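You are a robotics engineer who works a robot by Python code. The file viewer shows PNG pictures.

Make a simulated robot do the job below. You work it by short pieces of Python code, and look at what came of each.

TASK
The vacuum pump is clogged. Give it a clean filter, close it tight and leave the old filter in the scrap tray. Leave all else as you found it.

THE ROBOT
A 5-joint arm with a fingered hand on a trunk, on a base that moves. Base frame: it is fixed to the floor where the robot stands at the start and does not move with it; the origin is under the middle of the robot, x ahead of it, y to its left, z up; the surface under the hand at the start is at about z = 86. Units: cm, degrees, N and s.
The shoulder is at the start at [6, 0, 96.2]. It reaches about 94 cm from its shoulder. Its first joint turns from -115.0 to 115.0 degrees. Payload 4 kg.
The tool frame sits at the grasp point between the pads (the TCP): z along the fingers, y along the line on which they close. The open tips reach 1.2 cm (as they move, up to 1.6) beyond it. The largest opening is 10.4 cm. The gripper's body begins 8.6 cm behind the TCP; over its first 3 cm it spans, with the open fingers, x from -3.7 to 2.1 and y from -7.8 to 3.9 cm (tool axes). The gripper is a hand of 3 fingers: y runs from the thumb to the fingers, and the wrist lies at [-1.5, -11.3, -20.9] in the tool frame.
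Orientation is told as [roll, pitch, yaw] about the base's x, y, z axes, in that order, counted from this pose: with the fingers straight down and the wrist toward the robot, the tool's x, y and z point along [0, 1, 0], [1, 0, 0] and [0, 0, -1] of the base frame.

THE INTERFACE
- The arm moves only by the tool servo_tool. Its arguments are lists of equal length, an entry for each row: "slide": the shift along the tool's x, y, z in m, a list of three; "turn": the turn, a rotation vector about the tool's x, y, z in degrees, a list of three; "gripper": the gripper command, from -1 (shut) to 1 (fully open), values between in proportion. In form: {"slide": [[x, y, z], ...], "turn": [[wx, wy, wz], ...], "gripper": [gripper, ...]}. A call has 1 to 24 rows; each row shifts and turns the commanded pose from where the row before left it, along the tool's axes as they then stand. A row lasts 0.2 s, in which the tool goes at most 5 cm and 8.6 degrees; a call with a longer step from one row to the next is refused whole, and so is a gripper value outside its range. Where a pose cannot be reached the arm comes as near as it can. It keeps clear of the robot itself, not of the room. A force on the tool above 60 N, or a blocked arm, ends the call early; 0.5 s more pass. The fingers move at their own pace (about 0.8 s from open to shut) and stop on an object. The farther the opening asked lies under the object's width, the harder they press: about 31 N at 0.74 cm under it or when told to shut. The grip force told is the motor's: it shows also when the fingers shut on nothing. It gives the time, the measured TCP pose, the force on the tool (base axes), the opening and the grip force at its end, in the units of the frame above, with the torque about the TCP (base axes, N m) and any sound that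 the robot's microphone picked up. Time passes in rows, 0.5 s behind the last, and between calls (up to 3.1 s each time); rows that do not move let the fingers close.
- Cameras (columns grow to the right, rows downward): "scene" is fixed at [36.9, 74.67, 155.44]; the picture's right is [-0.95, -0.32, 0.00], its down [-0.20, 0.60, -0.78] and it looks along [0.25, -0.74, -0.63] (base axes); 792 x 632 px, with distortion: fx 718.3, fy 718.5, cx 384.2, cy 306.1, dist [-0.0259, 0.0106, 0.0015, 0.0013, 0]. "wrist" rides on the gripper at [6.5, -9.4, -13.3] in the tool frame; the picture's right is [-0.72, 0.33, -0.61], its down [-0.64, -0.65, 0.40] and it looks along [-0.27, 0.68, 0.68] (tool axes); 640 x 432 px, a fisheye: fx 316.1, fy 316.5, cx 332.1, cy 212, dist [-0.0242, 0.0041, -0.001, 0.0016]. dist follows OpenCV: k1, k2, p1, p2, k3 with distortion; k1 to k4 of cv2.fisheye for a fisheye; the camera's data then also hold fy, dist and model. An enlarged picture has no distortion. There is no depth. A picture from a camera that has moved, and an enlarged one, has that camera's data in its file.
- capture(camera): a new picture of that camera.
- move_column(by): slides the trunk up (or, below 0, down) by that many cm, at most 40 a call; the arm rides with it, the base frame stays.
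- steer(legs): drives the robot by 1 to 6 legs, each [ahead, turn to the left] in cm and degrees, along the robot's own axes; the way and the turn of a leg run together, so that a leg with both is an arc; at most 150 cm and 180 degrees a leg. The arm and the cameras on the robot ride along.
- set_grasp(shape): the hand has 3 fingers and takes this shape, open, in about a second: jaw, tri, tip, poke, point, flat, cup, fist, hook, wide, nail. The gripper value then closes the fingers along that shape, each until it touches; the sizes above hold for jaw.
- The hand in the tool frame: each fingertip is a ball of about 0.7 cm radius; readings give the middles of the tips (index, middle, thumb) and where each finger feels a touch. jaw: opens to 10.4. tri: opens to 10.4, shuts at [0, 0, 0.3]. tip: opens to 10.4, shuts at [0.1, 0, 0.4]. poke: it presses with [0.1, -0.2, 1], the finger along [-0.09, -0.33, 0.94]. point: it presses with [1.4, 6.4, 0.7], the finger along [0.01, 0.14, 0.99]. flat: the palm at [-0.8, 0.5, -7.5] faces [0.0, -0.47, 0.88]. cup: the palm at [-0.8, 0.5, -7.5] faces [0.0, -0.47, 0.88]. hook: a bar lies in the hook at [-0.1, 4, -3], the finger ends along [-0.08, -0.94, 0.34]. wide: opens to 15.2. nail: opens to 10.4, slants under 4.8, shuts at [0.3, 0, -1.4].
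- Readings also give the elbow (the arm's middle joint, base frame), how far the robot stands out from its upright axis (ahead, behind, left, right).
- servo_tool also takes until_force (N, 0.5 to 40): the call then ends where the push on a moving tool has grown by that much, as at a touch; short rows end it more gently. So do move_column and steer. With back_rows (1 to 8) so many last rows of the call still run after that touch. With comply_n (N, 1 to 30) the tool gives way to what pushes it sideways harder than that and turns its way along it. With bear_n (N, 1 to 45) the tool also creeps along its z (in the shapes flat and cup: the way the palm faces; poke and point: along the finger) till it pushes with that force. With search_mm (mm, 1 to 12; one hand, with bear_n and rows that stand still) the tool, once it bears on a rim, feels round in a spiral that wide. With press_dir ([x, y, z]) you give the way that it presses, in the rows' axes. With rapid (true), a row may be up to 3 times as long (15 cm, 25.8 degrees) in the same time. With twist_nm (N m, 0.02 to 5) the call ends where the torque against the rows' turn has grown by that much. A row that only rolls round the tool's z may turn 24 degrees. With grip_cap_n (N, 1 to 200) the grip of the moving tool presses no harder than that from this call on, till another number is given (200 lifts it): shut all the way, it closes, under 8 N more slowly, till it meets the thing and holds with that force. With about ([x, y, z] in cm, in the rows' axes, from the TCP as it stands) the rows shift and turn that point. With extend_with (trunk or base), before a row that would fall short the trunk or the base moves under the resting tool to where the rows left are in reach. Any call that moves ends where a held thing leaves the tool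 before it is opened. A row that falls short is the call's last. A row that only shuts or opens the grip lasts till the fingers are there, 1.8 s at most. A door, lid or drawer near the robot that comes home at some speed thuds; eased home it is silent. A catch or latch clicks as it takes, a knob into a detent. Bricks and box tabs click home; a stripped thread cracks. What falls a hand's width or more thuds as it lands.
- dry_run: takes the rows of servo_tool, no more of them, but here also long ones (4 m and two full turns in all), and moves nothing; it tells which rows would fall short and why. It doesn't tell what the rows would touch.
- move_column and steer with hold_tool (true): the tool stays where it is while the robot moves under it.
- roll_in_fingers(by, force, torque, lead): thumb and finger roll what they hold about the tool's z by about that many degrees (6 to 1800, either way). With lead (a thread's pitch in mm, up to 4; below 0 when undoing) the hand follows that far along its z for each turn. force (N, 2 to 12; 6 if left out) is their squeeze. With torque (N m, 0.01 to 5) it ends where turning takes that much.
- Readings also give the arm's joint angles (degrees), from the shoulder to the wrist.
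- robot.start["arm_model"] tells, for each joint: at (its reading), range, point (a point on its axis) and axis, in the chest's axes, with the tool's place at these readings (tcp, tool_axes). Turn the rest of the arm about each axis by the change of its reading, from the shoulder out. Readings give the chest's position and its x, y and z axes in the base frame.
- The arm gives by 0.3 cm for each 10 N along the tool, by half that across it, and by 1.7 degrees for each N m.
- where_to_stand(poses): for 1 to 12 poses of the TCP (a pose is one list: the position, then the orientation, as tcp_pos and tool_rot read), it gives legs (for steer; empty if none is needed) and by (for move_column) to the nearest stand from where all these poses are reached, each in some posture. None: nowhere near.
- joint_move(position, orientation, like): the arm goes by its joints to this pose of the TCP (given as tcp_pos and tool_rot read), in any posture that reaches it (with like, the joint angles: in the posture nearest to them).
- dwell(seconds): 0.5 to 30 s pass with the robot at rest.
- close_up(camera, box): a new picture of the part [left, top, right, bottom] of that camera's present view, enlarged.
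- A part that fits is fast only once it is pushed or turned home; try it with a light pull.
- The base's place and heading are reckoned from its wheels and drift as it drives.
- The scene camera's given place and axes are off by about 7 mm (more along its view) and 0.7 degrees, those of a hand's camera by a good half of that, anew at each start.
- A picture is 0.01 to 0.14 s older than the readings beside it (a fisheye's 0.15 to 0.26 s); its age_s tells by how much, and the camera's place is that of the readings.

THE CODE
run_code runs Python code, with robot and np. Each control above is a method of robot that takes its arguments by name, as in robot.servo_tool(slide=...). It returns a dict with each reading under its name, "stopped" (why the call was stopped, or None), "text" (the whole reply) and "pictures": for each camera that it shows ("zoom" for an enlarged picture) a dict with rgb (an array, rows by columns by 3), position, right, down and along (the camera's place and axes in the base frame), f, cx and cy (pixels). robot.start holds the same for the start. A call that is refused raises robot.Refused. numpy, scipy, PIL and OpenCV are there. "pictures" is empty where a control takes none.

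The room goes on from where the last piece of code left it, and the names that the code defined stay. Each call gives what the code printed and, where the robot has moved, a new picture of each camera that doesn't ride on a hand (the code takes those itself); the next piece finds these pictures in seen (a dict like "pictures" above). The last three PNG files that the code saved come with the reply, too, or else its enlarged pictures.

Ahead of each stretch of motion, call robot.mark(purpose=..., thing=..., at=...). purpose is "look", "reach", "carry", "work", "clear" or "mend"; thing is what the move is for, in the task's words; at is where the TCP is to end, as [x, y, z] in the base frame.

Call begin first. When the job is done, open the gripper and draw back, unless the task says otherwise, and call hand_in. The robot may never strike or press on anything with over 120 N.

Request:
begin()

```text
The code runs in /workdir/runs/start0.
time: 0.0
tcp_pos: [46.1, 30.64, 101.85]
tool_rot: [0.5, 0.1, 34.8]
force: [-0.1, 0.2, -0.3]
wrist_torque: [-0.01, 0.01, 0.04]
opening: 10.32
grasp_force: 0.1
shape: jaw
fingertips: [[0.58, 5.8, 0.26], [-1.17, 5.86, 0.35], [0.02, -5.89, 0.19]]
joint angles: [-35.5, 0.7, 0.0, 107.1, 0.0, 35.3, 0.9]
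elbow: [9.27, 2.49, 130.15]
trunk travel left (down, up): [-47.5, 51.5]
robot x, y, heading: [0.07, 0.28, 0.1]
stands out: [53.5, 28.6, 35.5, 32.6]
chest position: [-0.05, 0.09, 96.16]
chest axes: [[1.0, 0.0, 0.0], [0.0, 1.0, -0.0001], [0.0, 0.0001, 1.0]]
at 0 s; pictures: scene
```

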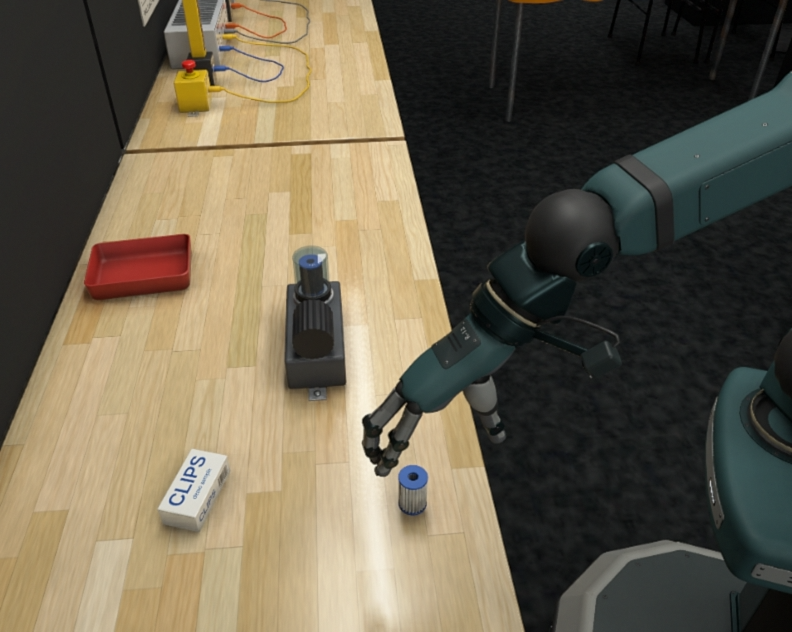

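```python
print(robot.start.keys())
print(robot.start['arm_model'])
print(robot.start['text'])
from PIL import Image
def save(p,name):
    Image.fromarray(np.asarray(p['rgb']).astype(np.uint8)).save(name)
r=robot.close_up(camera='scene',box=[250,230,382,410]); z1=r['pictures']['zoom']; save(z1,'z1.png'); print({k:v for k,v in z1.items() if k!='rgb'})
r=robot.close_up(camera='scene',box=[360,440,470,530]); z2=r['pictures']['zoom']; save(z2,'z2.png')
r=robot.capture(camera='wrist'); w0=r['pictures']['wrist']; save(w0,'w0.png'); print({k:v for k,v in w0.items() if k!='rgb'})
print({k:v for k,v in robot.start['pictures']['scene'].items() if k!='rgb'})
```

```text
dict_keys(['stopped', 'text', 'time', 'tcp_pos', 'tool_rot', 'force', 'wrist_torque', 'opening', 'grasp_force', 'shape', 'fingertips', 'joint angles', 'elbow', 'trunk travel left (down, up)', 'robot x, y, heading', 'stands out', 'chest position', 'chest axes', 'pictures', 'arm_model'])
{'at': [-35.51, 0.66, 0.0, 107.07, 0.0, 35.28, 0.92], 'range': [[-112.0, 112.0], [-18.0, 155.0], [0.0, 0.0], [2.0, 147.0], [0.0, 0.0], [-115.0, 115.0], [-172.0, 172.0]], 'point': [[6.0, -0.01, -9.99], [6.0, -0.01, 0.01], [6.09, 0.05, 10.19], [9.36, 2.38, 33.9], [19.08, 9.32, 34.0], [37.78, 22.66, 26.66], [41.21, 25.11, 21.07]], 'axis': [[0.0, 0.0001, -1.0], [-0.5808, 0.8141, 0.0001], [0.0, 0.0, 0.0], [-0.5808, 0.8141, 0.0001], [0.0, 0.0, 0.0], [-0.5808, 0.8141, 0.0001], [0.4899, 0.3496, -0.7986]], 'slides': [False, False, False, False, False, False, False], 'tcp': [46.12, 30.54, 5.75], 'tool_axes': [[-0.5703, 0.8214, 0.0098], [0.8214, 0.5703, -0.0001], [-0.0056, 0.008, -1.0]]}
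time: 0.0
tcp_pos: [46.1, 30.64, 101.85]
tool_rot: [0.5, 0.1, 34.8]
force: [-0.1, 0.2, -0.3]
wrist_torque: [-0.01, 0.01, 0.04]
opening: 10.32
grasp_force: 0.1
shape: jaw
fingertips: [[0.58, 5.8, 0.26], [-1.17, 5.86, 0.35], [0.02, -5.89, 0.19]]
joint angles: [-35.5, 0.7, 0.0, 107.1, 0.0, 35.3, 0.9]
elbow: [9.27, 2.49, 130.15]
trunk travel left (down, up): [-47.5, 51.5]
robot x, y, heading: [0.07, 0.28, 0.1]
stands out: [53.5, 28.6, 35.5, 32.6]
chest position: [-0.05, 0.09, 96.16]
chest axes: [[1.0, 0.0, 0.0], [0.0, 1.0, -0.0001], [0.0, 0.0001, 1.0]]
{'position': array([ 36.9 ,  74.67, 155.44]), 'right': array([-0.9473, -0.3203,  0.    ]), 'down': array([-0.202 ,  0.5973, -0.7762]), 'along': array([ 0.2486, -0.7353, -0.6305]), 'f': 2519.1, 'cx': 635.6, 'cy': 267.4, 'age_s': 0.042}
{'position': array([ 34.79,  30.45, 115.3 ]), 'right': array([ 0.682 , -0.4096,  0.606 ]), 'down': array([-0.1735, -0.8955, -0.41  ]), 'along': array([ 0.7105,  0.1745, -0.6817]), 'f': 316.1, 'cx': 332.1, 'cy': 212.0, 'fy': 316.5, 'dist': array([-0.0242,  0.0041, -0.001 ,  0.0016]), 'model': 'fisheye', 'age_s': 0.206}
{'position': array([ 36.9 ,  74.67, 155.44]), 'right': array([-0.9473, -0.3203,  0.    ]), 'down': array([-0.202 ,  0.5973, -0.7762]), 'along': array([ 0.2486, -0.7353, -0.6305]), 'f': 718.3, 'cx': 384.2, 'cy': 306.1, 'fy': 718.5, 'dist': array([-0.0259,  0.0106,  0.0015,  0.0013,  0.    ]), 'model': 'radial', 'age_s': 0.042}
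at 0 s; pictures: z1.png, z2.png, w0.png
```

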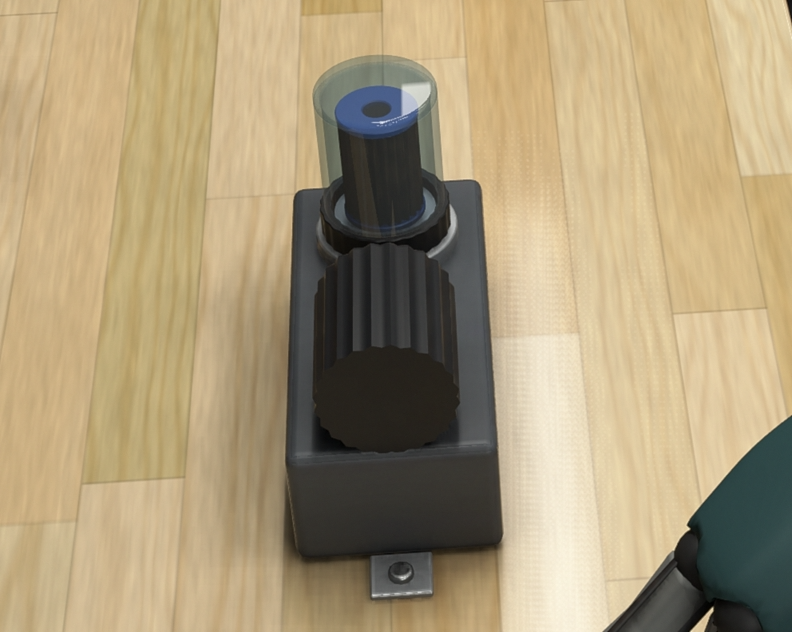

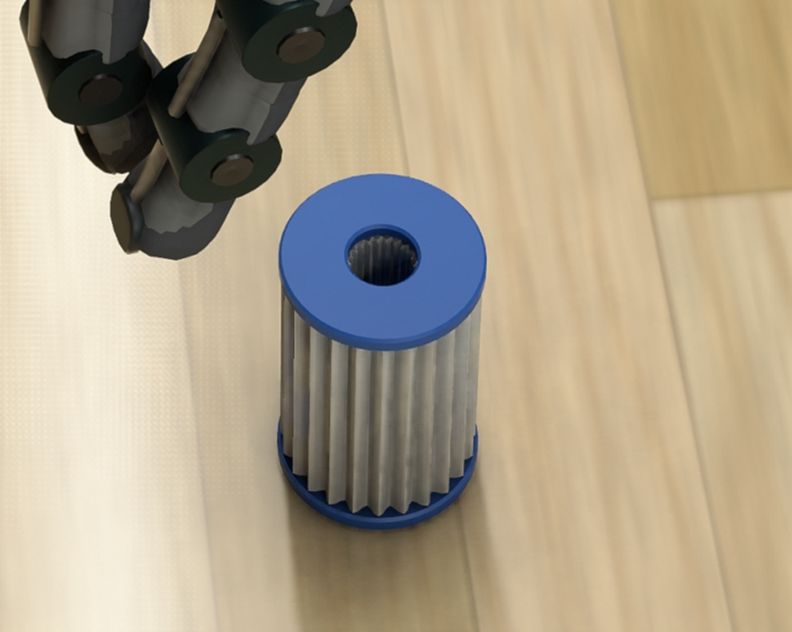

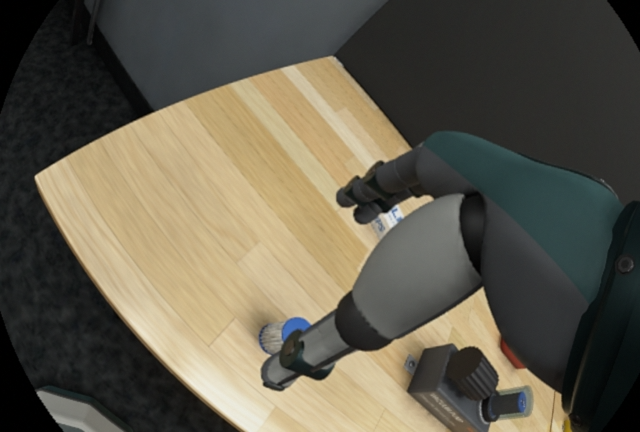

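```python
r=robot.close_up(camera='scene',box=[270,235,355,320]); z3=r['pictures']['zoom']; save(z3,'z3.png');print({k:v for k,v in z3.items() if k!='rgb'})
r=robot.close_up(camera='wrist',box=[395,330,545,432]); z4=r['pictures']['zoom']; save(z4,'z4.png');print({k:v for k,v in z4.items() if k!='rgb'})
r=robot.close_up(camera='wrist',box=[240,295,340,375]); z5=r['pictures']['zoom']; save(z5,'z5.png');print({k:v for k,v in z5.items() if k!='rgb'})
print({k:v for k,v in z2.items() if k!='rgb'})
```

```text
{'position': array([ 36.9 ,  74.67, 155.44]), 'right': array([-0.9473, -0.3203,  0.    ]), 'down': array([-0.202 ,  0.5973, -0.7762]), 'along': array([ 0.2486, -0.7353, -0.6305]), 'f': 5336.2, 'cx': 929.3, 'cy': 529.0, 'age_s': 0.042}
{'position': array([ 34.79,  30.45, 115.3 ]), 'right': array([ 0.682 , -0.4096,  0.606 ]), 'down': array([-0.1735, -0.8955, -0.41  ]), 'along': array([ 0.7105,  0.1745, -0.6817]), 'f': 761.9, 'cx': -162.2, 'cy': -246.0, 'age_s': 0.206}
{'position': array([ 34.79,  30.45, 115.3 ]), 'right': array([ 0.682 , -0.4096,  0.606 ]), 'down': array([-0.1735, -0.8955, -0.41  ]), 'along': array([ 0.7105,  0.1745, -0.6817]), 'f': 1768.5, 'cx': 590.8, 'cy': -440.6, 'age_s': 0.206}
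{'position': array([ 36.9 ,  74.67, 155.44]), 'right': array([-0.9473, -0.3203,  0.    ]), 'down': array([-0.202 ,  0.5973, -0.7762]), 'along': array([ 0.2486, -0.7353, -0.6305]), 'f': 5035.9, 'cx': 180.1, 'cy': -938.7, 'age_s': 0.042}
at 0 s; pictures: z3.png, z4.png, z5.png
```

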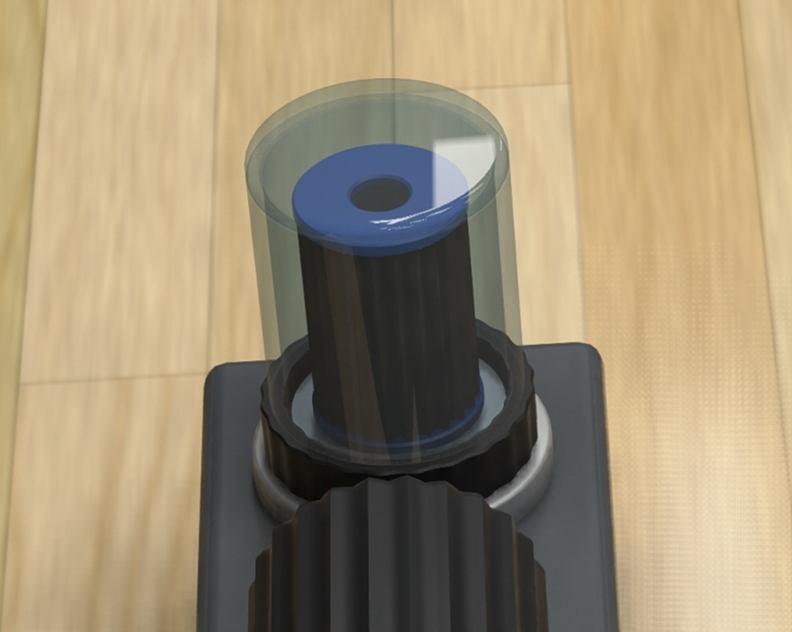

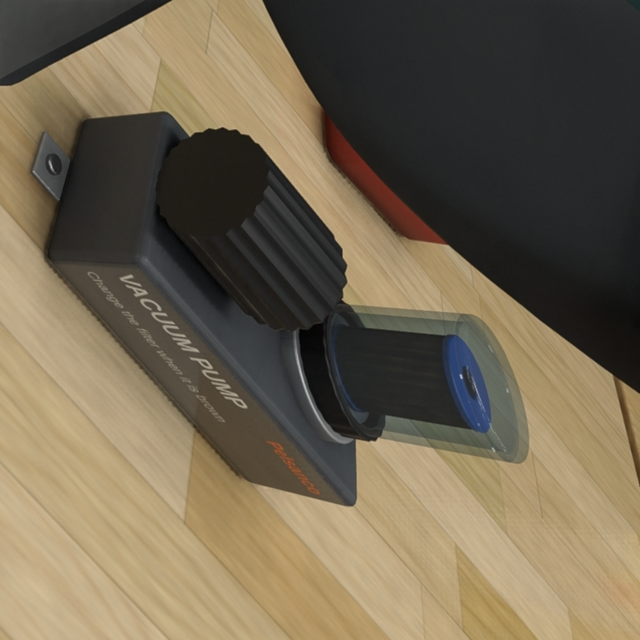

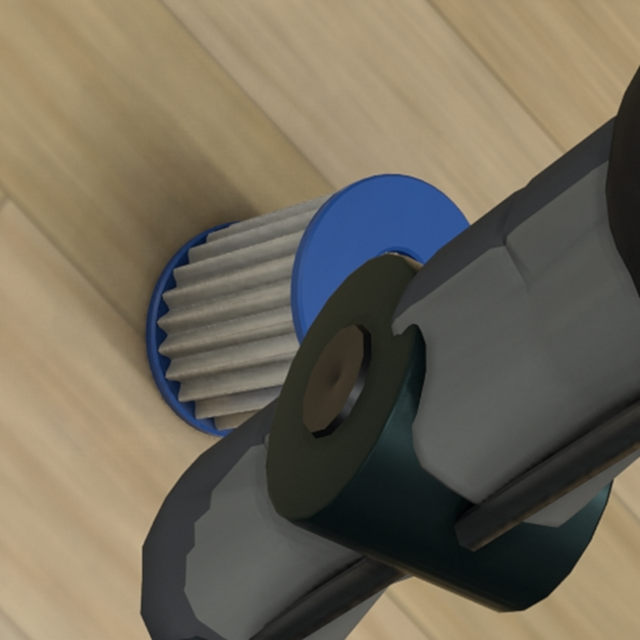

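```python
import cv2
from scipy.spatial.transform import Rotation as Rot
from scipy.optimize import least_squares
def ray(p,u,v):
    f=p['f']; fy=p.get('fy',f)
    K=np.array([[f,0,p['cx']],[0,fy,p['cy']],[0,0,1.]])
    m=p.get('model')
    if m=='fisheye':
        x,y=cv2.fisheye.undistortPoints(np.array([[[u,v]]],float),K,np.array(p['dist'],float))[0,0]
    elif m=='radial':
        x,y=cv2.undistortPoints(np.array([[[u,v]]],float),K,np.array(p['dist'],float))[0,0]
    else:
        x,y=(u-p['cx'])/f,(v-p['cy'])/fy
    d=x*np.array(p['right'])+y*np.array(p['down'])+np.array(p['along'])
    return np.array(p['position'],float),d/np.linalg.norm(d)
def proj(p,X):
    X=np.atleast_2d(np.array(X,float))-np.array(p['position'])
    c=np.stack([X@p['right'],X@p['down'],X@p['along']],1)
    f=p['f']; fy=p.get('fy',f)
    K=np.array([[f,0,p['cx']],[0,fy,p['cy']],[0,0,1.]])
    m=p.get('model')
    if m=='fisheye':
        return cv2.fisheye.projectPoints(c[None],np.zeros(3),np.zeros(3),K,np.array(p['dist'],float))[0][0]
    if m=='radial':
        return cv2.projectPoints(c,np.zeros(3),np.zeros(3),K,np.array(p['dist'],float))[0][:,0]
    return np.stack([c[:,0]/c[:,2]*f+p['cx'],c[:,1]/c[:,2]*fy+p['cy']],1)
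def onz(p,u,v,z):
    o,d=ray(p,u,v); return o+d*(z-o[2])/d[2]
def tri(*obs):
    A=np.zeros((3,3));b=np.zeros(3);rs=[ray(*o) for o in obs]
    for o,d in rs:
        M=np.eye(3)-np.outer(d,d);A+=M;b+=M@o
    X=np.linalg.solve(A,b)
    return X.round(2),[round(float(np.linalg.norm(np.cross(X-o,d))),2) for o,d in rs]
S0=robot.start['pictures']['scene']
print('old top',tri((z3,380,192),(z4,468,383)))
print('screw',tri((z1,401,572),(z4,53,164)))
print('new top',tri((z2,383,255),(z5,385,283)))
print('new bottom',tri((z2,378,441),(z5,235,328)))
print('corner bottom',tri((z1,503,543),(z4,48,257)))
print('corner top',tri((z1,496,452),(z4,143,260)))
print('corner top far',tri((z3,600,345),(z4,355,505)))
for n,uv in dict(a=(86,290),b=(93,243),c=(191,235),d=(190,275)).items(): print(n,onz(S0,*uv,89))
print('table edge',onz(S0,405,140,86),onz(S0,524,630,86),onz(S0,125,152,86),onz(S0,2,445,86))
print('clips',onz(S0,195,482,88))
r=robot.close_up(camera='scene',box=[70,215,210,315]); z6=r['pictures']['zoom']; save(z6,'z6.png')
```

```text
old top (array([72.64,  0.55, 97.69]), [0.4, 0.4])
screw (array([66.94, 13.76, 86.07]), [0.21, 0.21])
new top (array([49.76, 26.58, 90.81]), [0.05, 0.05])
new bottom (array([49.75, 26.47, 85.84]), [0.03, 0.03])
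corner bottom (array([63.87, 10.92, 85.95]), [0.24, 0.24])
corner top (array([63.83, 11.14, 91.19]), [0.39, 0.39])
corner top far (array([70.44, -4.33, 91.1 ]), [0.35, 0.35])
a [107.24308578   7.97587566  89.        ]
b [114.11751062  -3.10174243  89.        ]
c [ 99.85797223 -10.36303996  89.        ]
d [94.16262251 -0.42179497 89.        ]
table edge [ 78.19512577 -61.39049274  86.        ] [34.95387622 37.33399616 86.        ] [132.36800461 -37.55255355  86.        ] [100.69809037  34.92771638  86.        ]
clips [73.82455436 33.2648629  88.        ]
at 0 s; pictures: z6.png
```

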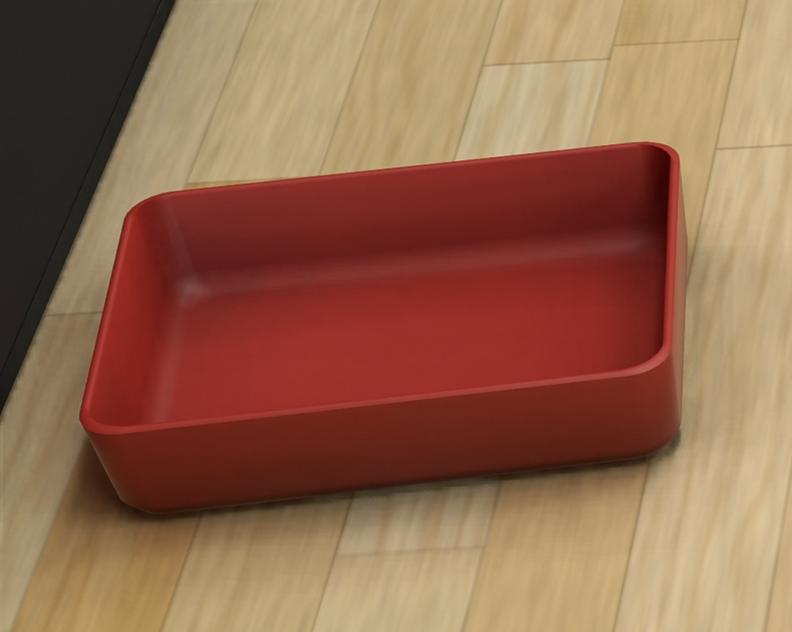

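```python
poses=[[72.6,0.55,96,0,0,0],[72.6,0.55,108,0,0,0],[101,-3.2,90,0,0,-2],[101,-3.2,98,0,0,-2],[49.8,26.5,89.5,0,0,42]]
r=robot.where_to_stand(poses=poses); print(r['text'])
for z in (15,25,35):
    print(z,[onz(S0,u,v,z).round(1)[:2].tolist() for u,v in [(556,630),(560,595),(602,552),(668,541),(725,552)]])
r=robot.close_up(camera='wrist',box=[0,120,300,432]); save(r['pictures']['zoom'],'a.png')
r=robot.close_up(camera='scene',box=[480,330,792,632]); save(r['pictures']['zoom'],'b.png')
r=robot.close_up(camera='wrist',box=[20,0,260,200]); save(r['pictures']['zoom'],'c.png')
```

```text
legs: None
by: None
15 [[26.9, -2.9], [27.2, -10.6], [19.9, -23.6], [6.3, -31.1], [-5.7, -32.2]]
25 [[27.6, 2.6], [27.9, -4.6], [21.1, -16.6], [8.4, -23.6], [-2.7, -24.6]]
35 [[28.3, 8.2], [28.6, 1.5], [22.3, -9.6], [10.6, -16.0], [0.4, -17.0]]
at 0 s; pictures: scene, a.png, b.png, c.png
```

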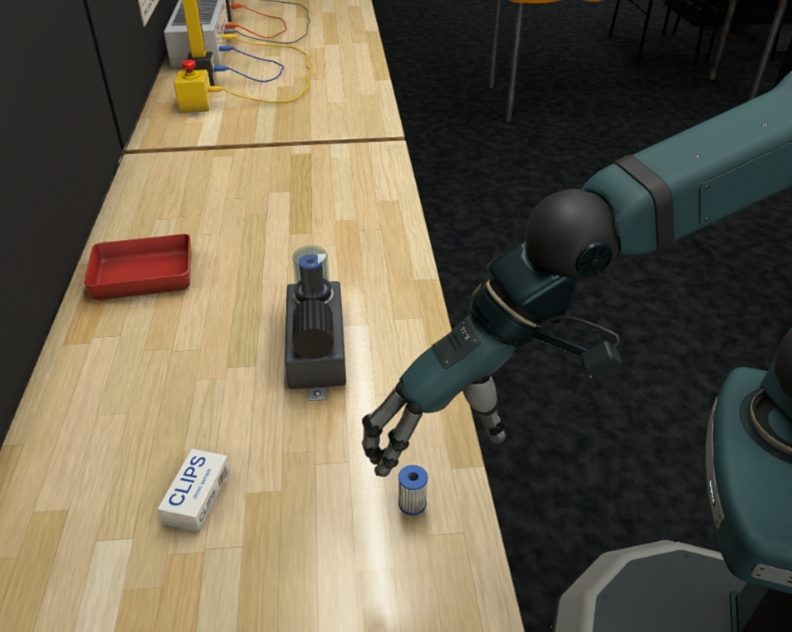

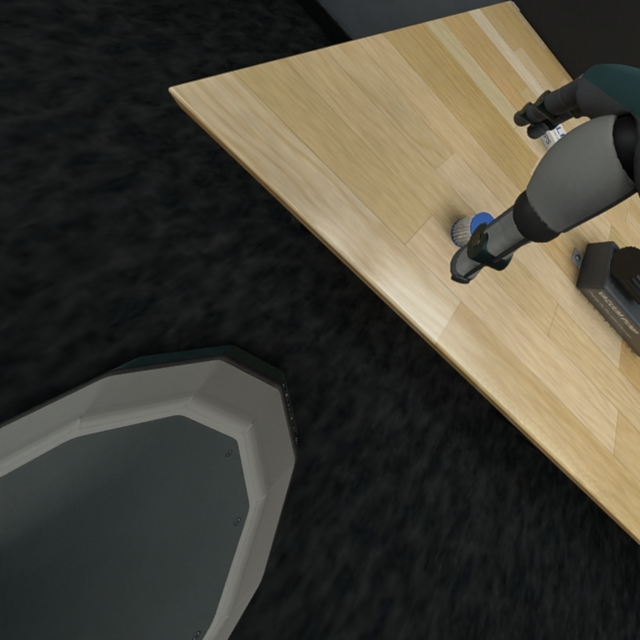

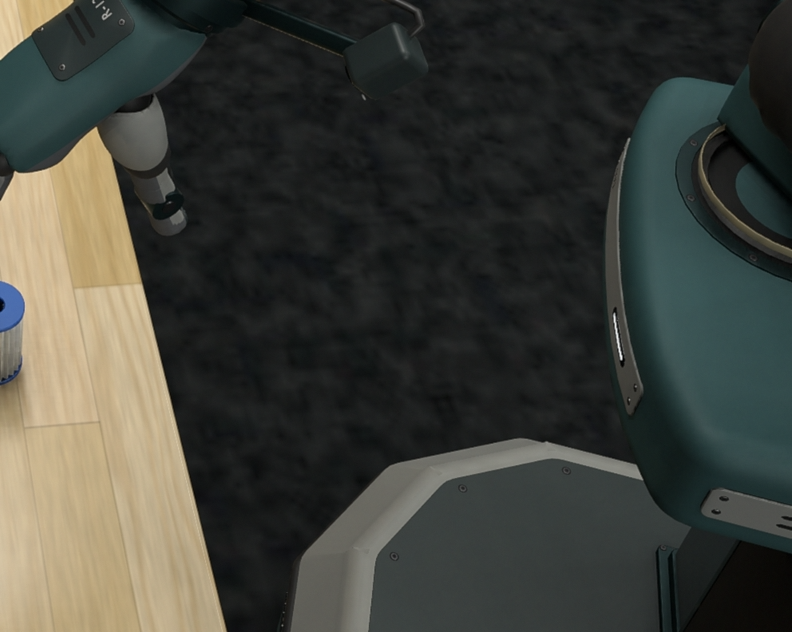

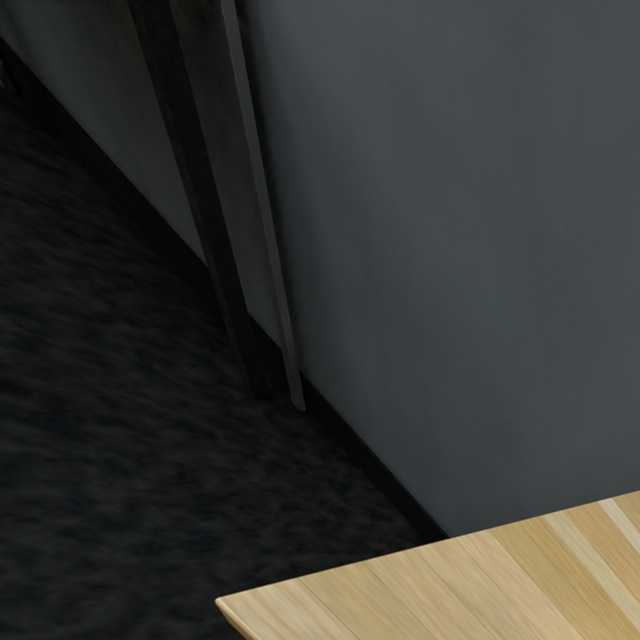

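```python
AM=robot.start['arm_model']
R0=np.array([[0,1,0],[1,0,0],[0,0,-1.]]).T
def rpy2R(rpy): return Rot.from_euler('xyz',rpy,degrees=True).as_matrix()@R0
def R2rpy(R): return Rot.from_matrix(R@R0.T).as_euler('xyz',degrees=True)
print(rpy2R(robot.start['tool_rot']).T.round(3))
def fk(q):
    p=np.array(AM['tcp'],float); R=np.array(AM['tool_axes'],float).T
    for i in range(6,-1,-1):
        a=np.array(AM['axis'][i],float)
        if np.linalg.norm(a)<.5: continue
        Q=Rot.from_rotvec(a/np.linalg.norm(a)*np.radians(q[i]-AM['at'][i])).as_matrix()
        c=np.array(AM['point'][i]); p=c+Q@(p-c); R=Q@R
    return p,R
def ik(P,chest,zdir=(0,0,-1)):
    def f(x):
        p,R=fk([x[0],x[1],0,x[2],0,x[3],x[4]])
        return np.r_[p+chest-P,30*(R[:,2]-zdir)]
    s=least_squares(f,[0,20,90,30,0.]); return s.x.round(1),round(float(np.abs(s.fun).max()),2)
# tray
for h in (2.5,3,3.5,4):
    a=onz(z6,120,431,86+h);b=onz(z6,635,373,86+h);c=onz(z6,160,513,86);d=onz(z6,650,457,86)
    n=np.cross(b-a,[0,0,1]);n/=np.linalg.norm(n); print(h,((c-a)@n).round(2),((d-a)@n).round(2))
print([onz(z6,u,v,89.3).round(1).tolist() for u,v in [(78,436),(128,196),(683,139),(667,370)]])
for fwd,up in [(16,0),(16,9),(17,9)]:
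    ch=np.array([fwd,0.1,96.16+up]); print(fwd,up)
    for P in [(72.6,.55,96.5),(72.6,.55,108),(100.8,-3.2,90),(100.8,-3.2,96),(49.8,26.5,89.5),(49.8,26.5,97),(62,-6,90)]:
        print('  ',P,*ik(np.array(P),ch))
```

```text
[[-0.571  0.821  0.009]
 [ 0.821  0.571 -0.002]
 [-0.006  0.006 -1.   ]]
2.5 0.58 0.62
3 -0.12 -0.09
3.5 -0.83 -0.79
4 -1.53 -1.5
[[107.9, 7.6, 89.3], [113.7, -2.6, 89.3], [99.9, -10.5, 89.3], [94.3, -0.1, 89.3]]
16 0
   (72.6, 0.55, 96.5) [  1.2   3.5 112.8  26.7  -0. ] 0.0
   (72.6, 0.55, 108) [ 1.2 -0.2 98.2 45.1 -0. ] 0.0
   (100.8, -3.2, 90) [ 3.5 63.1 28.5 51.4 -0. ] 0.0
   (100.8, -3.2, 96) [ 3.5 66.7 12.3 63.3  0.1] 0.49
   (49.8, 26.5, 89.5) [-41.3 -10.8 140.5  13.3  -0. ] 0.0
   (49.8, 26.5, 97) [-41.3 -17.6 132.8  27.8  -0. ] 0.0
   (62, -6, 90) [ 10.8  -7.7 136.6  14.1  -0. ] 0.0
16 9
   (72.6, 0.55, 96.5) [  1.2  10.7 120.2  12.1  -0. ] 0.0
   (72.6, 0.55, 108) [  1.2   2.2 110.2  30.7  -0. ] 0.0
   (100.8, -3.2, 90) [ 3.5 64.6 40.1 38.3 -0. ] 0.0
   (100.8, -3.2, 96) [ 3.5 62.6 34.2 46.2 -0. ] 0.0
   (49.8, 26.5, 89.5) [-41.3   2.9 146.   -5.9  -0. ] 0.0
   (49.8, 26.5, 97) [-41.3  -8.9 141.7  10.2  -0. ] 0.0
   (62, -6, 90) [ 10.8   5.  142.1  -4.   -0. ] 0.0
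17 9
   (72.6, 0.55, 96.5) [  1.2   9.3 122.1  11.6  -0. ] 0.0
   (72.6, 0.55, 108) [  1.2   0.5 112.   30.5  -0. ] 0.0
   (100.8, -3.2, 90) [ 3.5 61.4 46.2 35.3 -0. ] 0.0
   (100.8, -3.2, 96) [ 3.5 58.8 41.5 42.7 -0. ] 0.0
   (49.8, 26.5, 89.5) [-42.3   1.9 147.2  -6.2  -0. ] 0.0
   (49.8, 26.5, 97) [-42.3 -10.2 142.9  10.3  -0. ] 0.0
   (62, -6, 90) [ 11.1   3.6 143.8  -4.4  -0. ] 0.0
at 0 s; pictures: none, as the robot has not moved
```

```python
robot.mark(purpose='reach',thing='filter bowl of the vacuum pump',at=[62.1,30.6,107.9])
r=robot.move_column(by=6); print(r['text'])
r=robot.steer(legs=[[16,0]]); print(r['text'])
cur=r
w1=robot.capture(camera='wrist')['pictures']['wrist']; save(w1,'w1.png'); print({k:v for k,v in w1.items() if k!='rgb'})
```

```text
time: 1.3
tcp_pos: [46.06, 30.59, 107.79]
tool_rot: [0.6, 0.1, 34.8]
force: [0.1, -0.3, -0.2]
wrist_torque: [-0.03, -0.01, -0.02]
opening: 10.32
grasp_force: 0.2
shape: jaw
fingertips: [[0.58, 5.8, 0.26], [-1.17, 5.86, 0.35], [0.02, -5.89, 0.19]]
joint angles: [-35.5, 0.7, 0.0, 107.0, 0.0, 35.3, 0.9]
elbow: [9.45, 2.43, 136.03]
trunk travel left (down, up): [-53.5, 45.5]
robot x, y, heading: [0.07, 0.28, 0.1]
stands out: [53.5, 28.6, 35.5, 32.6]
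chest position: [0.01, -0.04, 102.18]
chest axes: [[1.0, 0.0, 0.0], [0.0, 1.0, -0.0002], [0.0, 0.0002, 1.0]]
time: 2.9
tcp_pos: [62.07, 30.72, 107.82]
tool_rot: [0.6, 0.0, 35.0]
force: [0.3, 0.1, 0.4]
wrist_torque: [-0.02, 0.03, -0.01]
opening: 10.32
grasp_force: 0.0
shape: jaw
fingertips: [[0.58, 5.8, 0.26], [-1.17, 5.86, 0.35], [0.02, -5.89, 0.19]]
joint angles: [-35.5, 0.7, 0.0, 107.0, 0.0, 35.4, 0.9]
elbow: [25.53, 2.61, 136.12]
trunk travel left (down, up): [-53.5, 45.5]
robot x, y, heading: [16.09, 0.23, 0.4]
stands out: [53.6, 28.6, 35.5, 32.6]
chest position: [16.07, 0.01, 102.2]
chest axes: [[1.0, 0.0044, -0.0006], [-0.0044, 1.0, -0.0001], [0.0006, 0.0001, 1.0]]
{'position': array([ 50.65,  30.7 , 121.34]), 'right': array([ 0.6836, -0.4055,  0.6069]), 'down': array([-0.1694, -0.897 , -0.4084]), 'along': array([ 0.71  ,  0.1763, -0.6817]), 'f': 316.1, 'cx': 332.1, 'cy': 212.0, 'fy': 316.5, 'dist': array([-0.0242,  0.0041, -0.001 ,  0.0016]), 'model': 'fisheye', 'age_s': 0.197}
at 3 s; pictures: scene, w1.png
```

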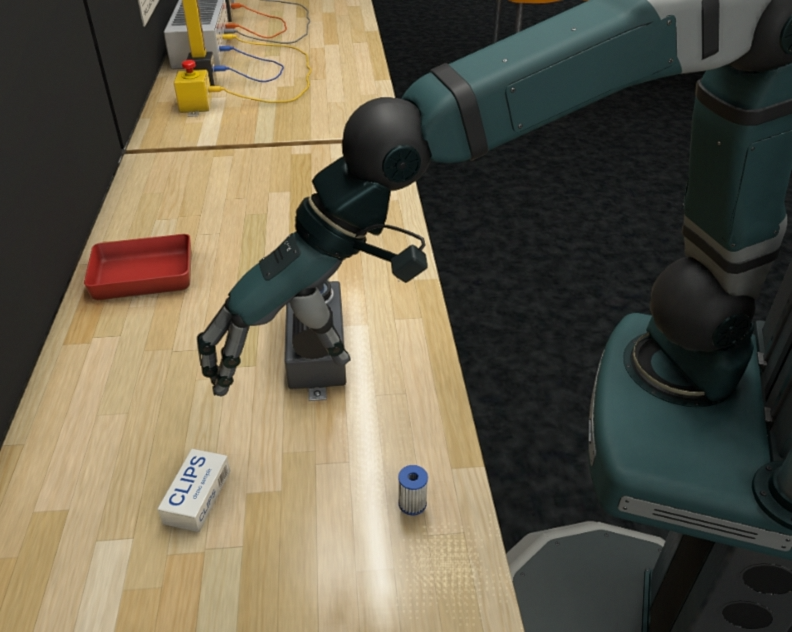

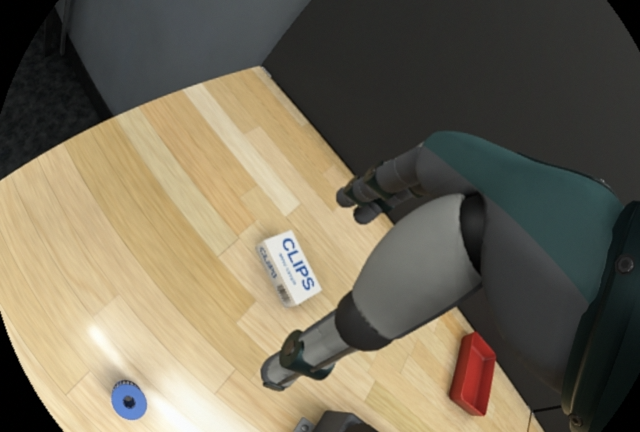

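```python
z7=robot.close_up(camera='wrist',box=[95,365,165,432])['pictures']['zoom']; save(z7,'z7.png')
z8=robot.close_up(camera='wrist',box=[430,320,520,425])['pictures']['zoom']; save(z8,'z8.png')
def blue(p):
    im=np.asarray(p['rgb']).astype(int)
    return ((im[...,2]-im[...,0]>45)&(im[...,2]-im[...,1]>25)).astype(np.uint8)
def ell(mask):
    cs,_=cv2.findContours(mask,cv2.RETR_CCOMP,cv2.CHAIN_APPROX_NONE)
    return [(int(cv2.contourArea(c)),cv2.fitEllipse(c)) for c in sorted(cs,key=cv2.contourArea,reverse=True)[:3] if len(c)>20]
print(ell(blue(z7)))
def shoulder(r):
    A=np.array(r['chest axes']).T
    return np.array(r['chest position'])+A@np.array([6,0,0.])
SH=shoulder(cur); print(SH)
def yaw_at(P):
    d=np.array(P[:2])-SH[:2]
    return np.degrees(np.arctan2(d[1],d[0])-np.arcsin(1.51/np.linalg.norm(d)))
def Rdown(P): return rpy2R([0,0,yaw_at(P)])
def rows_for(poses,p0,Rs):
    sl=[];tu=[];p=np.array(p0,float);R=Rs
    for P,Rn in poses:
        sl.append((R.T@(np.array(P)-p)/100).tolist()); tu.append(np.degrees(Rot.from_matrix(R.T@Rn).as_rotvec()).tolist())
        p=np.array(P,float);R=Rn
    return sl,tu
from scipy.interpolate import PchipInterpolator
def path(p0,wps,n,ease=True):
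    pts=np.array([p0]+list(wps),float)
    s=np.r_[0,np.cumsum(np.linalg.norm(np.diff(pts,axis=0),axis=1))]
    f=PchipInterpolator(s,pts) if len(pts)>2 else (lambda x: pts[0]+np.outer(x/s[-1],pts[1]-pts[0]))
    t=np.arange(1,n+1)/n
    if ease: t=0.35*t+0.65*(t*t*(3-2*t))
    return f(t*s[-1])
def plan(wps,n,ease=True,p0=None,Rs=None):
    p0=np.array(cur['tcp_pos']) if p0 is None else p0
    Rs=rpy2R(cur['tool_rot']) if Rs is None else Rs
    pts=path(p0,wps,n,ease)
    return rows_for([(P,Rdown(P)) for P in pts],p0,Rs)
sl,tu=plan([(68.5,19,107.8),(71.8,8,107)],9)
print(np.round(sl,4),np.round(tu,2))
print(robot.dry_run(slide=sl,turn=tu,gripper=[1]*len(sl))['text'])
```

```text
[(41378, ((362.57318115234375, 291.58465576171875), (181.5037841796875, 290.6753845214844), 47.422637939453125)), (4869, ((369.3662109375, 286.31573486328125), (62.18120574951172, 99.78300476074219), 47.85306167602539)), (26, ((312.7856750488281, 197.88111877441406), (1.9796935319900513, 22.201284408569336), 46.604209899902344))]
[2.207000e+01 3.640000e-02 1.021964e+02]
[[-0.0155 -0.0002 -0.0002]
 [-0.0249 -0.0006  0.    ]
 [-0.0314 -0.0006  0.    ]
 [-0.0351 -0.0006  0.0001]
 [-0.036  -0.0007  0.0002]
 [-0.0349 -0.      0.0015]
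 [-0.0312  0.0007  0.0025]
 [-0.0247  0.0009  0.0024]
 [-0.0154  0.0008  0.0015]] [[-0.01 -0.6   0.99]
 [ 0.    0.    2.83]
 [ 0.    0.    3.58]
 [ 0.    0.    4.  ]
 [ 0.    0.    4.11]
 [ 0.    0.    3.99]
 [ 0.    0.    3.56]
 [ 0.    0.    2.81]
 [ 0.    0.    1.75]]
every row is in reach
fingertips at the last pose, as now bent (base frame): [[77.4, 9.3, 106.8], [77.7, 7.7, 106.7], [65.9, 7.2, 106.9]]
at 3 s; pictures: scene, z7.png, z8.png
```

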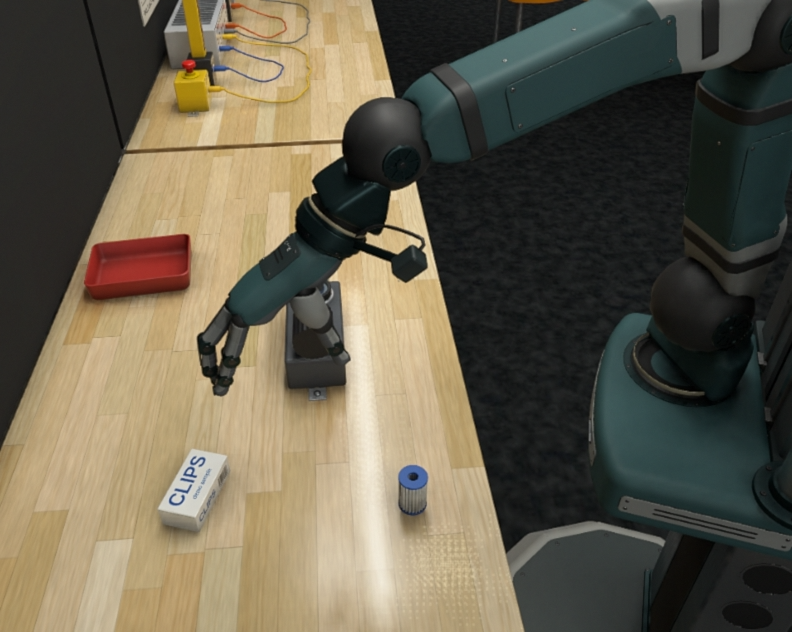

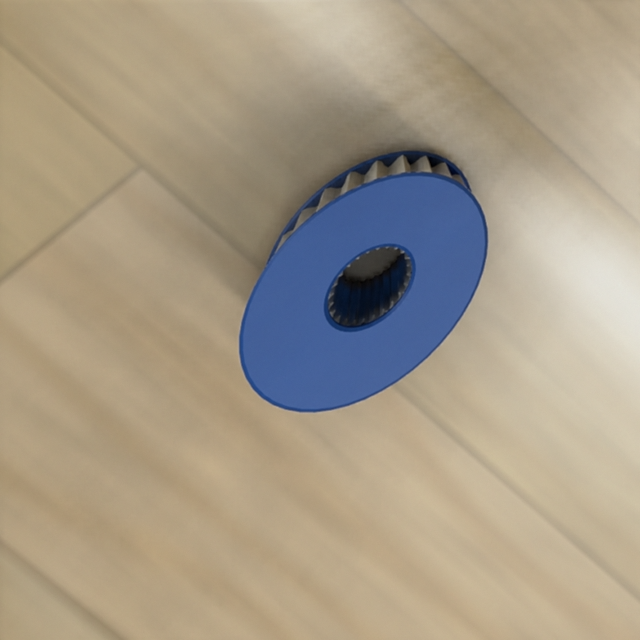

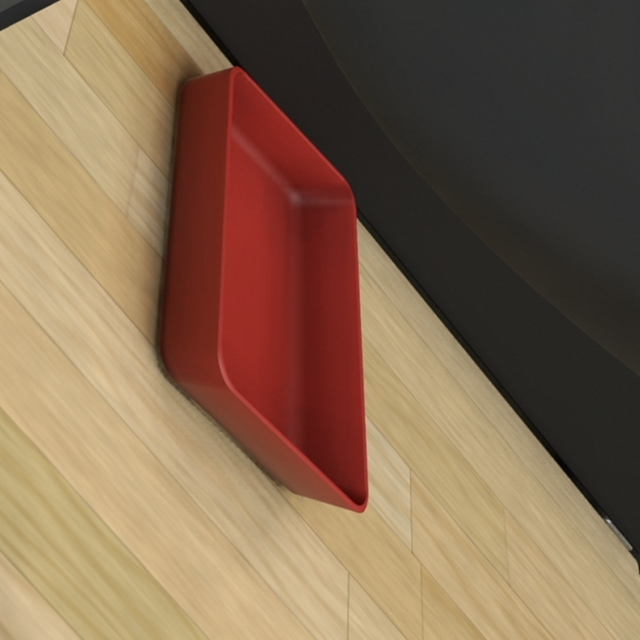

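```python
print(onz(z7,369,287,90.9), tri((z7,369,287),(z5,385,283)), tri((z7,369,287),(z2,383,255)))
print([onz(z8,u,v,89).round(1).tolist() for u,v in [(233,66),(353,191),(366,513),(219,383)]])
def go(wps,n,g,ease=True,**kw):
    global cur
    sl,tu=plan(wps,n,ease)
    gs=g if hasattr(g,'__len__') else [g]*len(sl)
    cur=robot.servo_tool(slide=sl,turn=tu,gripper=list(gs),**kw)
    return cur
def brief(r=None):
    r=r or cur
    print(r['text'])
robot.mark(purpose='reach',thing='filter bowl of the vacuum pump',at=[72.6,0.7,104])
go([(69.5,16,107.6),(72.6,0.7,104)],11,1); brief()
cur=robot.set_grasp(shape='tip'); brief()
w2=robot.capture(camera='wrist')['pictures']['wrist']; save(w2,'w2.png')
z9=robot.close_up(camera='wrist',box=[190,235,330,375])['pictures']['zoom']; save(z9,'z9.png')
z10=robot.close_up(camera='scene',box=[240,170,400,320])['pictures']['zoom']; save(z10,'z10.png')
```

```text
[49.55866017 26.49381641 90.9       ] (array([49.57, 26.58, 91.04]), [0.07, 0.07]) (array([49.67, 26.54, 90.88]), [0.12, 0.12])
[[109.3, 5.8, 89.0], [115.1, -4.5, 89.0], [101.2, -12.0, 89.0], [95.2, -2.0, 89.0]]
time: 5.7
tcp_pos: [72.44, 0.75, 104.16]
tool_rot: [0.0, 0.0, -1.0]
force: [0.3, -0.6, 0.1]
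wrist_torque: [0.0, -0.02, -0.03]
opening: 10.32
grasp_force: 0.0
shape: jaw
fingertips: [[0.58, 5.8, 0.26], [-1.17, 5.86, 0.35], [0.02, -5.89, 0.19]]
joint angles: [1.2, 2.3, 0.0, 111.4, 0.0, 29.3, 0.0]
elbow: [26.79, -0.25, 135.56]
joints allow a turn about the tool's z of: [0.0, 0.0]
trunk travel left (down, up): [-53.5, 45.5]
robot x, y, heading: [16.08, 0.23, 0.3]
stands out: [64.1, 28.6, 32.6, 32.6]
chest position: [15.98, -0.04, 102.23]
chest axes: [[1.0, 0.0043, 0.0], [-0.0043, 1.0, -0.0001], [0.0, 0.0001, 1.0]]
time: 6.6
tcp_pos: [72.45, 0.72, 104.15]
tool_rot: [0.0, 0.0, -1.0]
force: [0.2, 0.1, -0.1]
wrist_torque: [-0.01, -0.01, -0.01]
opening: 10.31
grasp_force: 0.1
shape: tip
fingertips: [[0.06, 5.79, 0.31], [-0.95, -0.33, -4.55], [0.02, -5.89, 0.19]]
joint angles: [1.3, 2.4, 0.0, 111.3, 0.0, 29.3, 0.0]
elbow: [26.79, -0.25, 135.56]
trunk travel left (down, up): [-53.5, 45.5]
robot x, y, heading: [16.08, 0.23, 0.3]
stands out: [63.2, 28.6, 32.6, 32.6]
chest position: [15.99, -0.03, 102.23]
chest axes: [[1.0, 0.0043, 0.0], [-0.0043, 1.0, -0.0001], [0.0, 0.0001, 1.0]]
at 7 s; pictures: scene, w2.png, z9.png, z10.png
```

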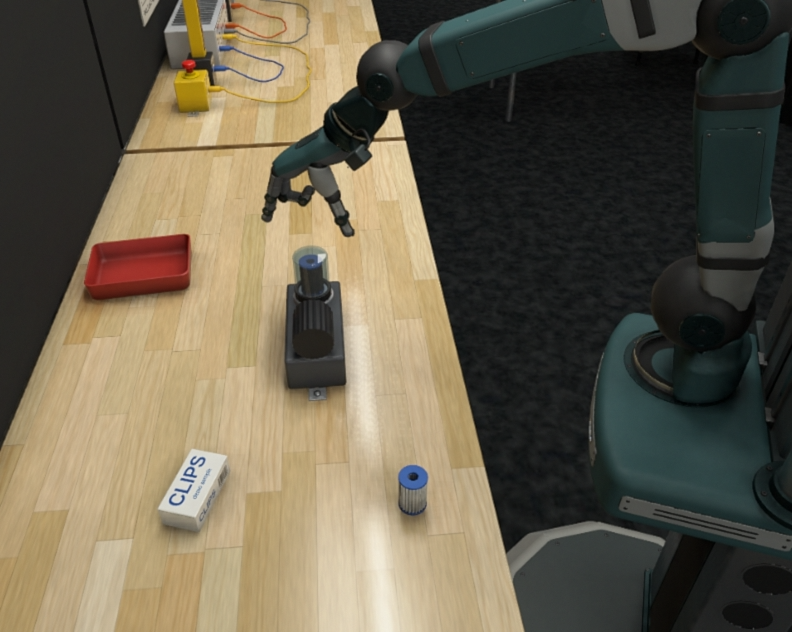

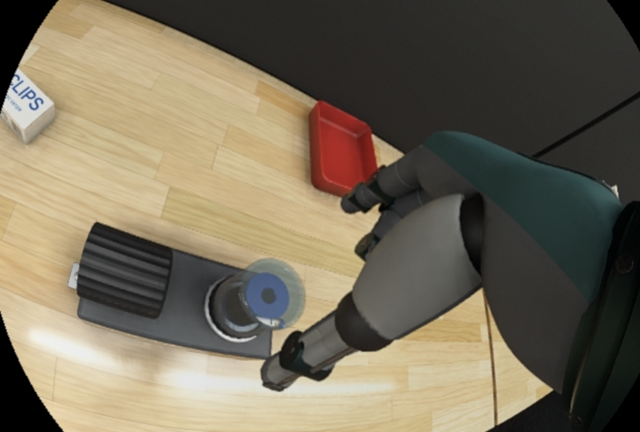

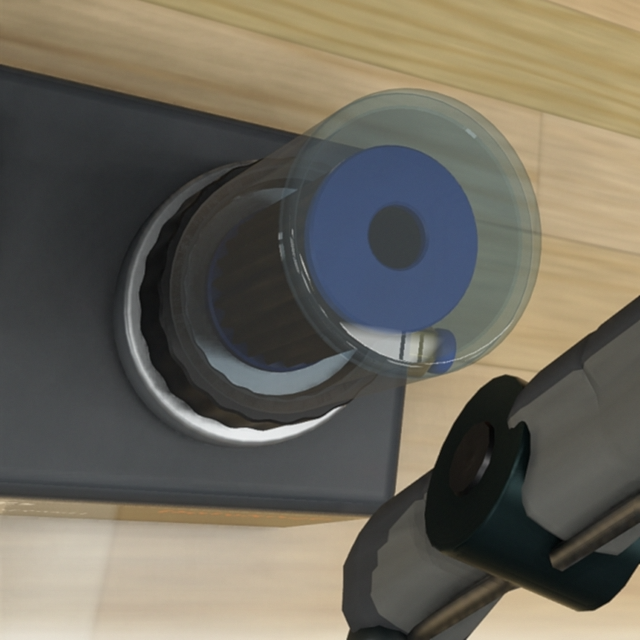

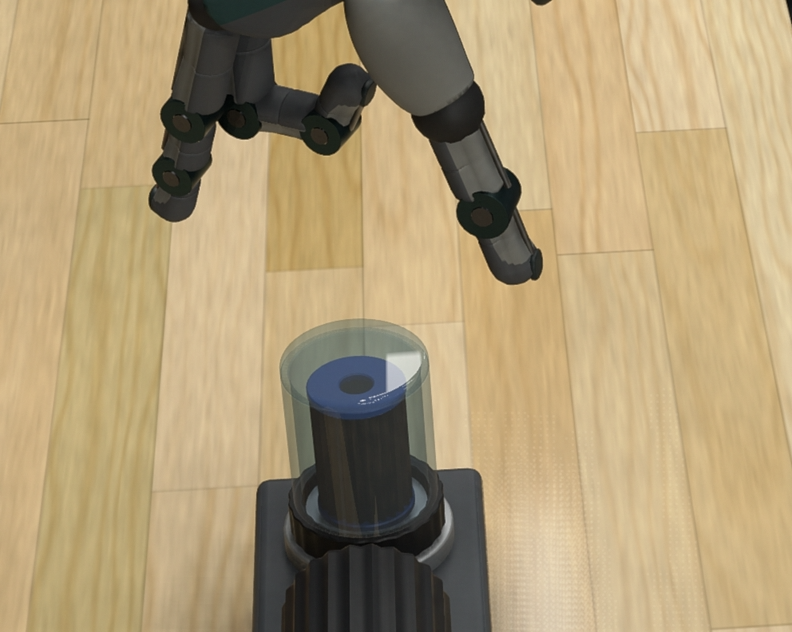

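```python
from PIL import ImageDraw
def T(r): return np.array(r['tcp_pos'],float),rpy2R(r['tool_rot'])
def tips(r):
    p,R=T(r); return p+np.array(r['fingertips'])@R.T
def ring(c,rad,n=60,R=np.eye(3)):
    t=np.linspace(0,2*np.pi,n); return np.array(c)+np.c_[rad*np.cos(t),rad*np.sin(t),0*t]@R.T
def ball(p,c,rad=0.7):
    d=np.array(c)-p['position']; d/=np.linalg.norm(d); a=np.cross(d,[0,0,1.]); a/=np.linalg.norm(a)
    return ring(c,rad,40,np.c_[a,np.cross(d,a),d])
def overlay(p,curves,name,col=(255,0,0)):
    im=Image.fromarray(np.asarray(p['rgb']).astype(np.uint8)); d=ImageDraw.Draw(im)
    for c in curves: d.line([tuple(x) for x in proj(p,c)],fill=col,width=1)
    im.save(name)
r2=cur
z11=robot.close_up(camera='wrist',box=[245,330,325,410])['pictures']['zoom']
z12=robot.close_up(camera='wrist',box=[325,160,405,270])['pictures']['zoom']
tp=tips(cur)
overlay(z11,[ball(z11,t) for t in tp],'a.png'); overlay(z12,[ball(z12,t) for t in tp],'b.png'); overlay(z10,[ball(z10,t) for t in tp],'c.png')
print(ell(blue(z9)))
print(tri((z9,397,237),(z4,468,383)),tri((z9,397,237),(z3,380,192)))
```

```text
[(22792, ((393.74163818359375, 240.7864532470703), (163.0054931640625, 177.22743225097656), 172.1608428955078)), (3693, ((397.782958984375, 236.46876525878906), (64.78495025634766, 72.69678497314453), 167.9687957763672)), (105, ((446.7687072753906, 360.0346984863281), (8.848435401916504, 18.3165225982666), 32.657474517822266))]
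(array([71.99,  0.94, 98.29]), [0.16, 0.16]) (array([72.65,  0.75, 97.33]), [0.1, 0.1])
at 7 s; pictures: a.png, b.png, c.png
```

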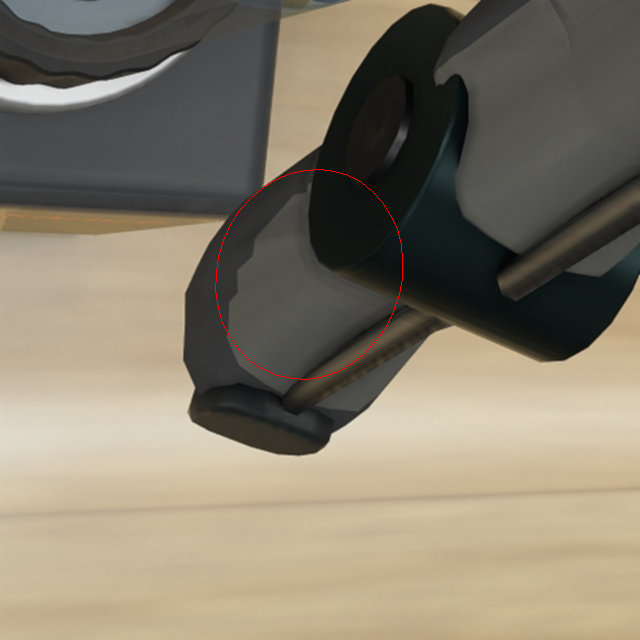

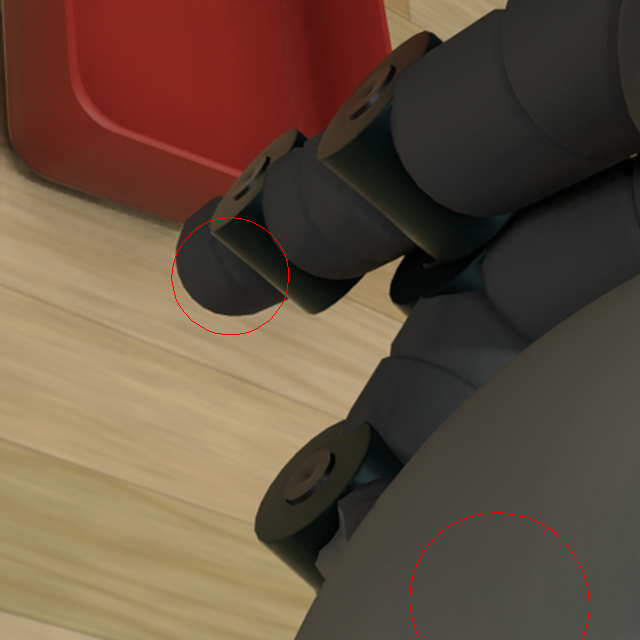

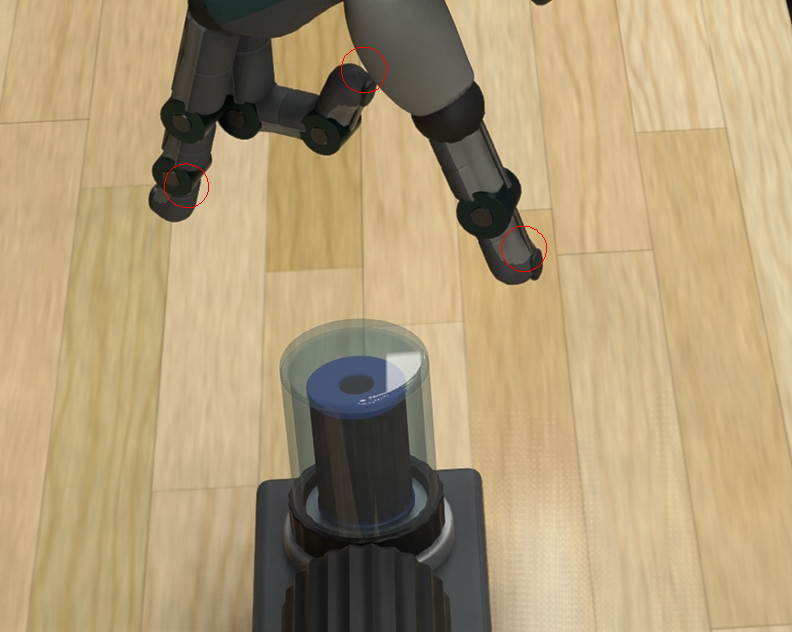

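```python
z13=robot.close_up(camera='wrist',box=[295,90,395,205])['pictures']['zoom']; save(z13,'a.png')
z14=robot.close_up(camera='scene',box=[140,440,250,540])['pictures']['zoom']; save(z14,'b.png')
im=Image.fromarray(np.asarray(w1['rgb']).astype(np.uint8)).crop((245,220,335,310)).resize((720,720),Image.LANCZOS)
im2=Image.fromarray(np.asarray(w2['rgb']).astype(np.uint8)).crop((0,60,90,150)).resize((720,720),Image.LANCZOS)
c=Image.new('RGB',(1440,720)); c.paste(im,(0,0)); c.paste(im2,(720,0)); c.save('c.png')
```

```text
at 7 s; pictures: a.png, b.png, c.png
```

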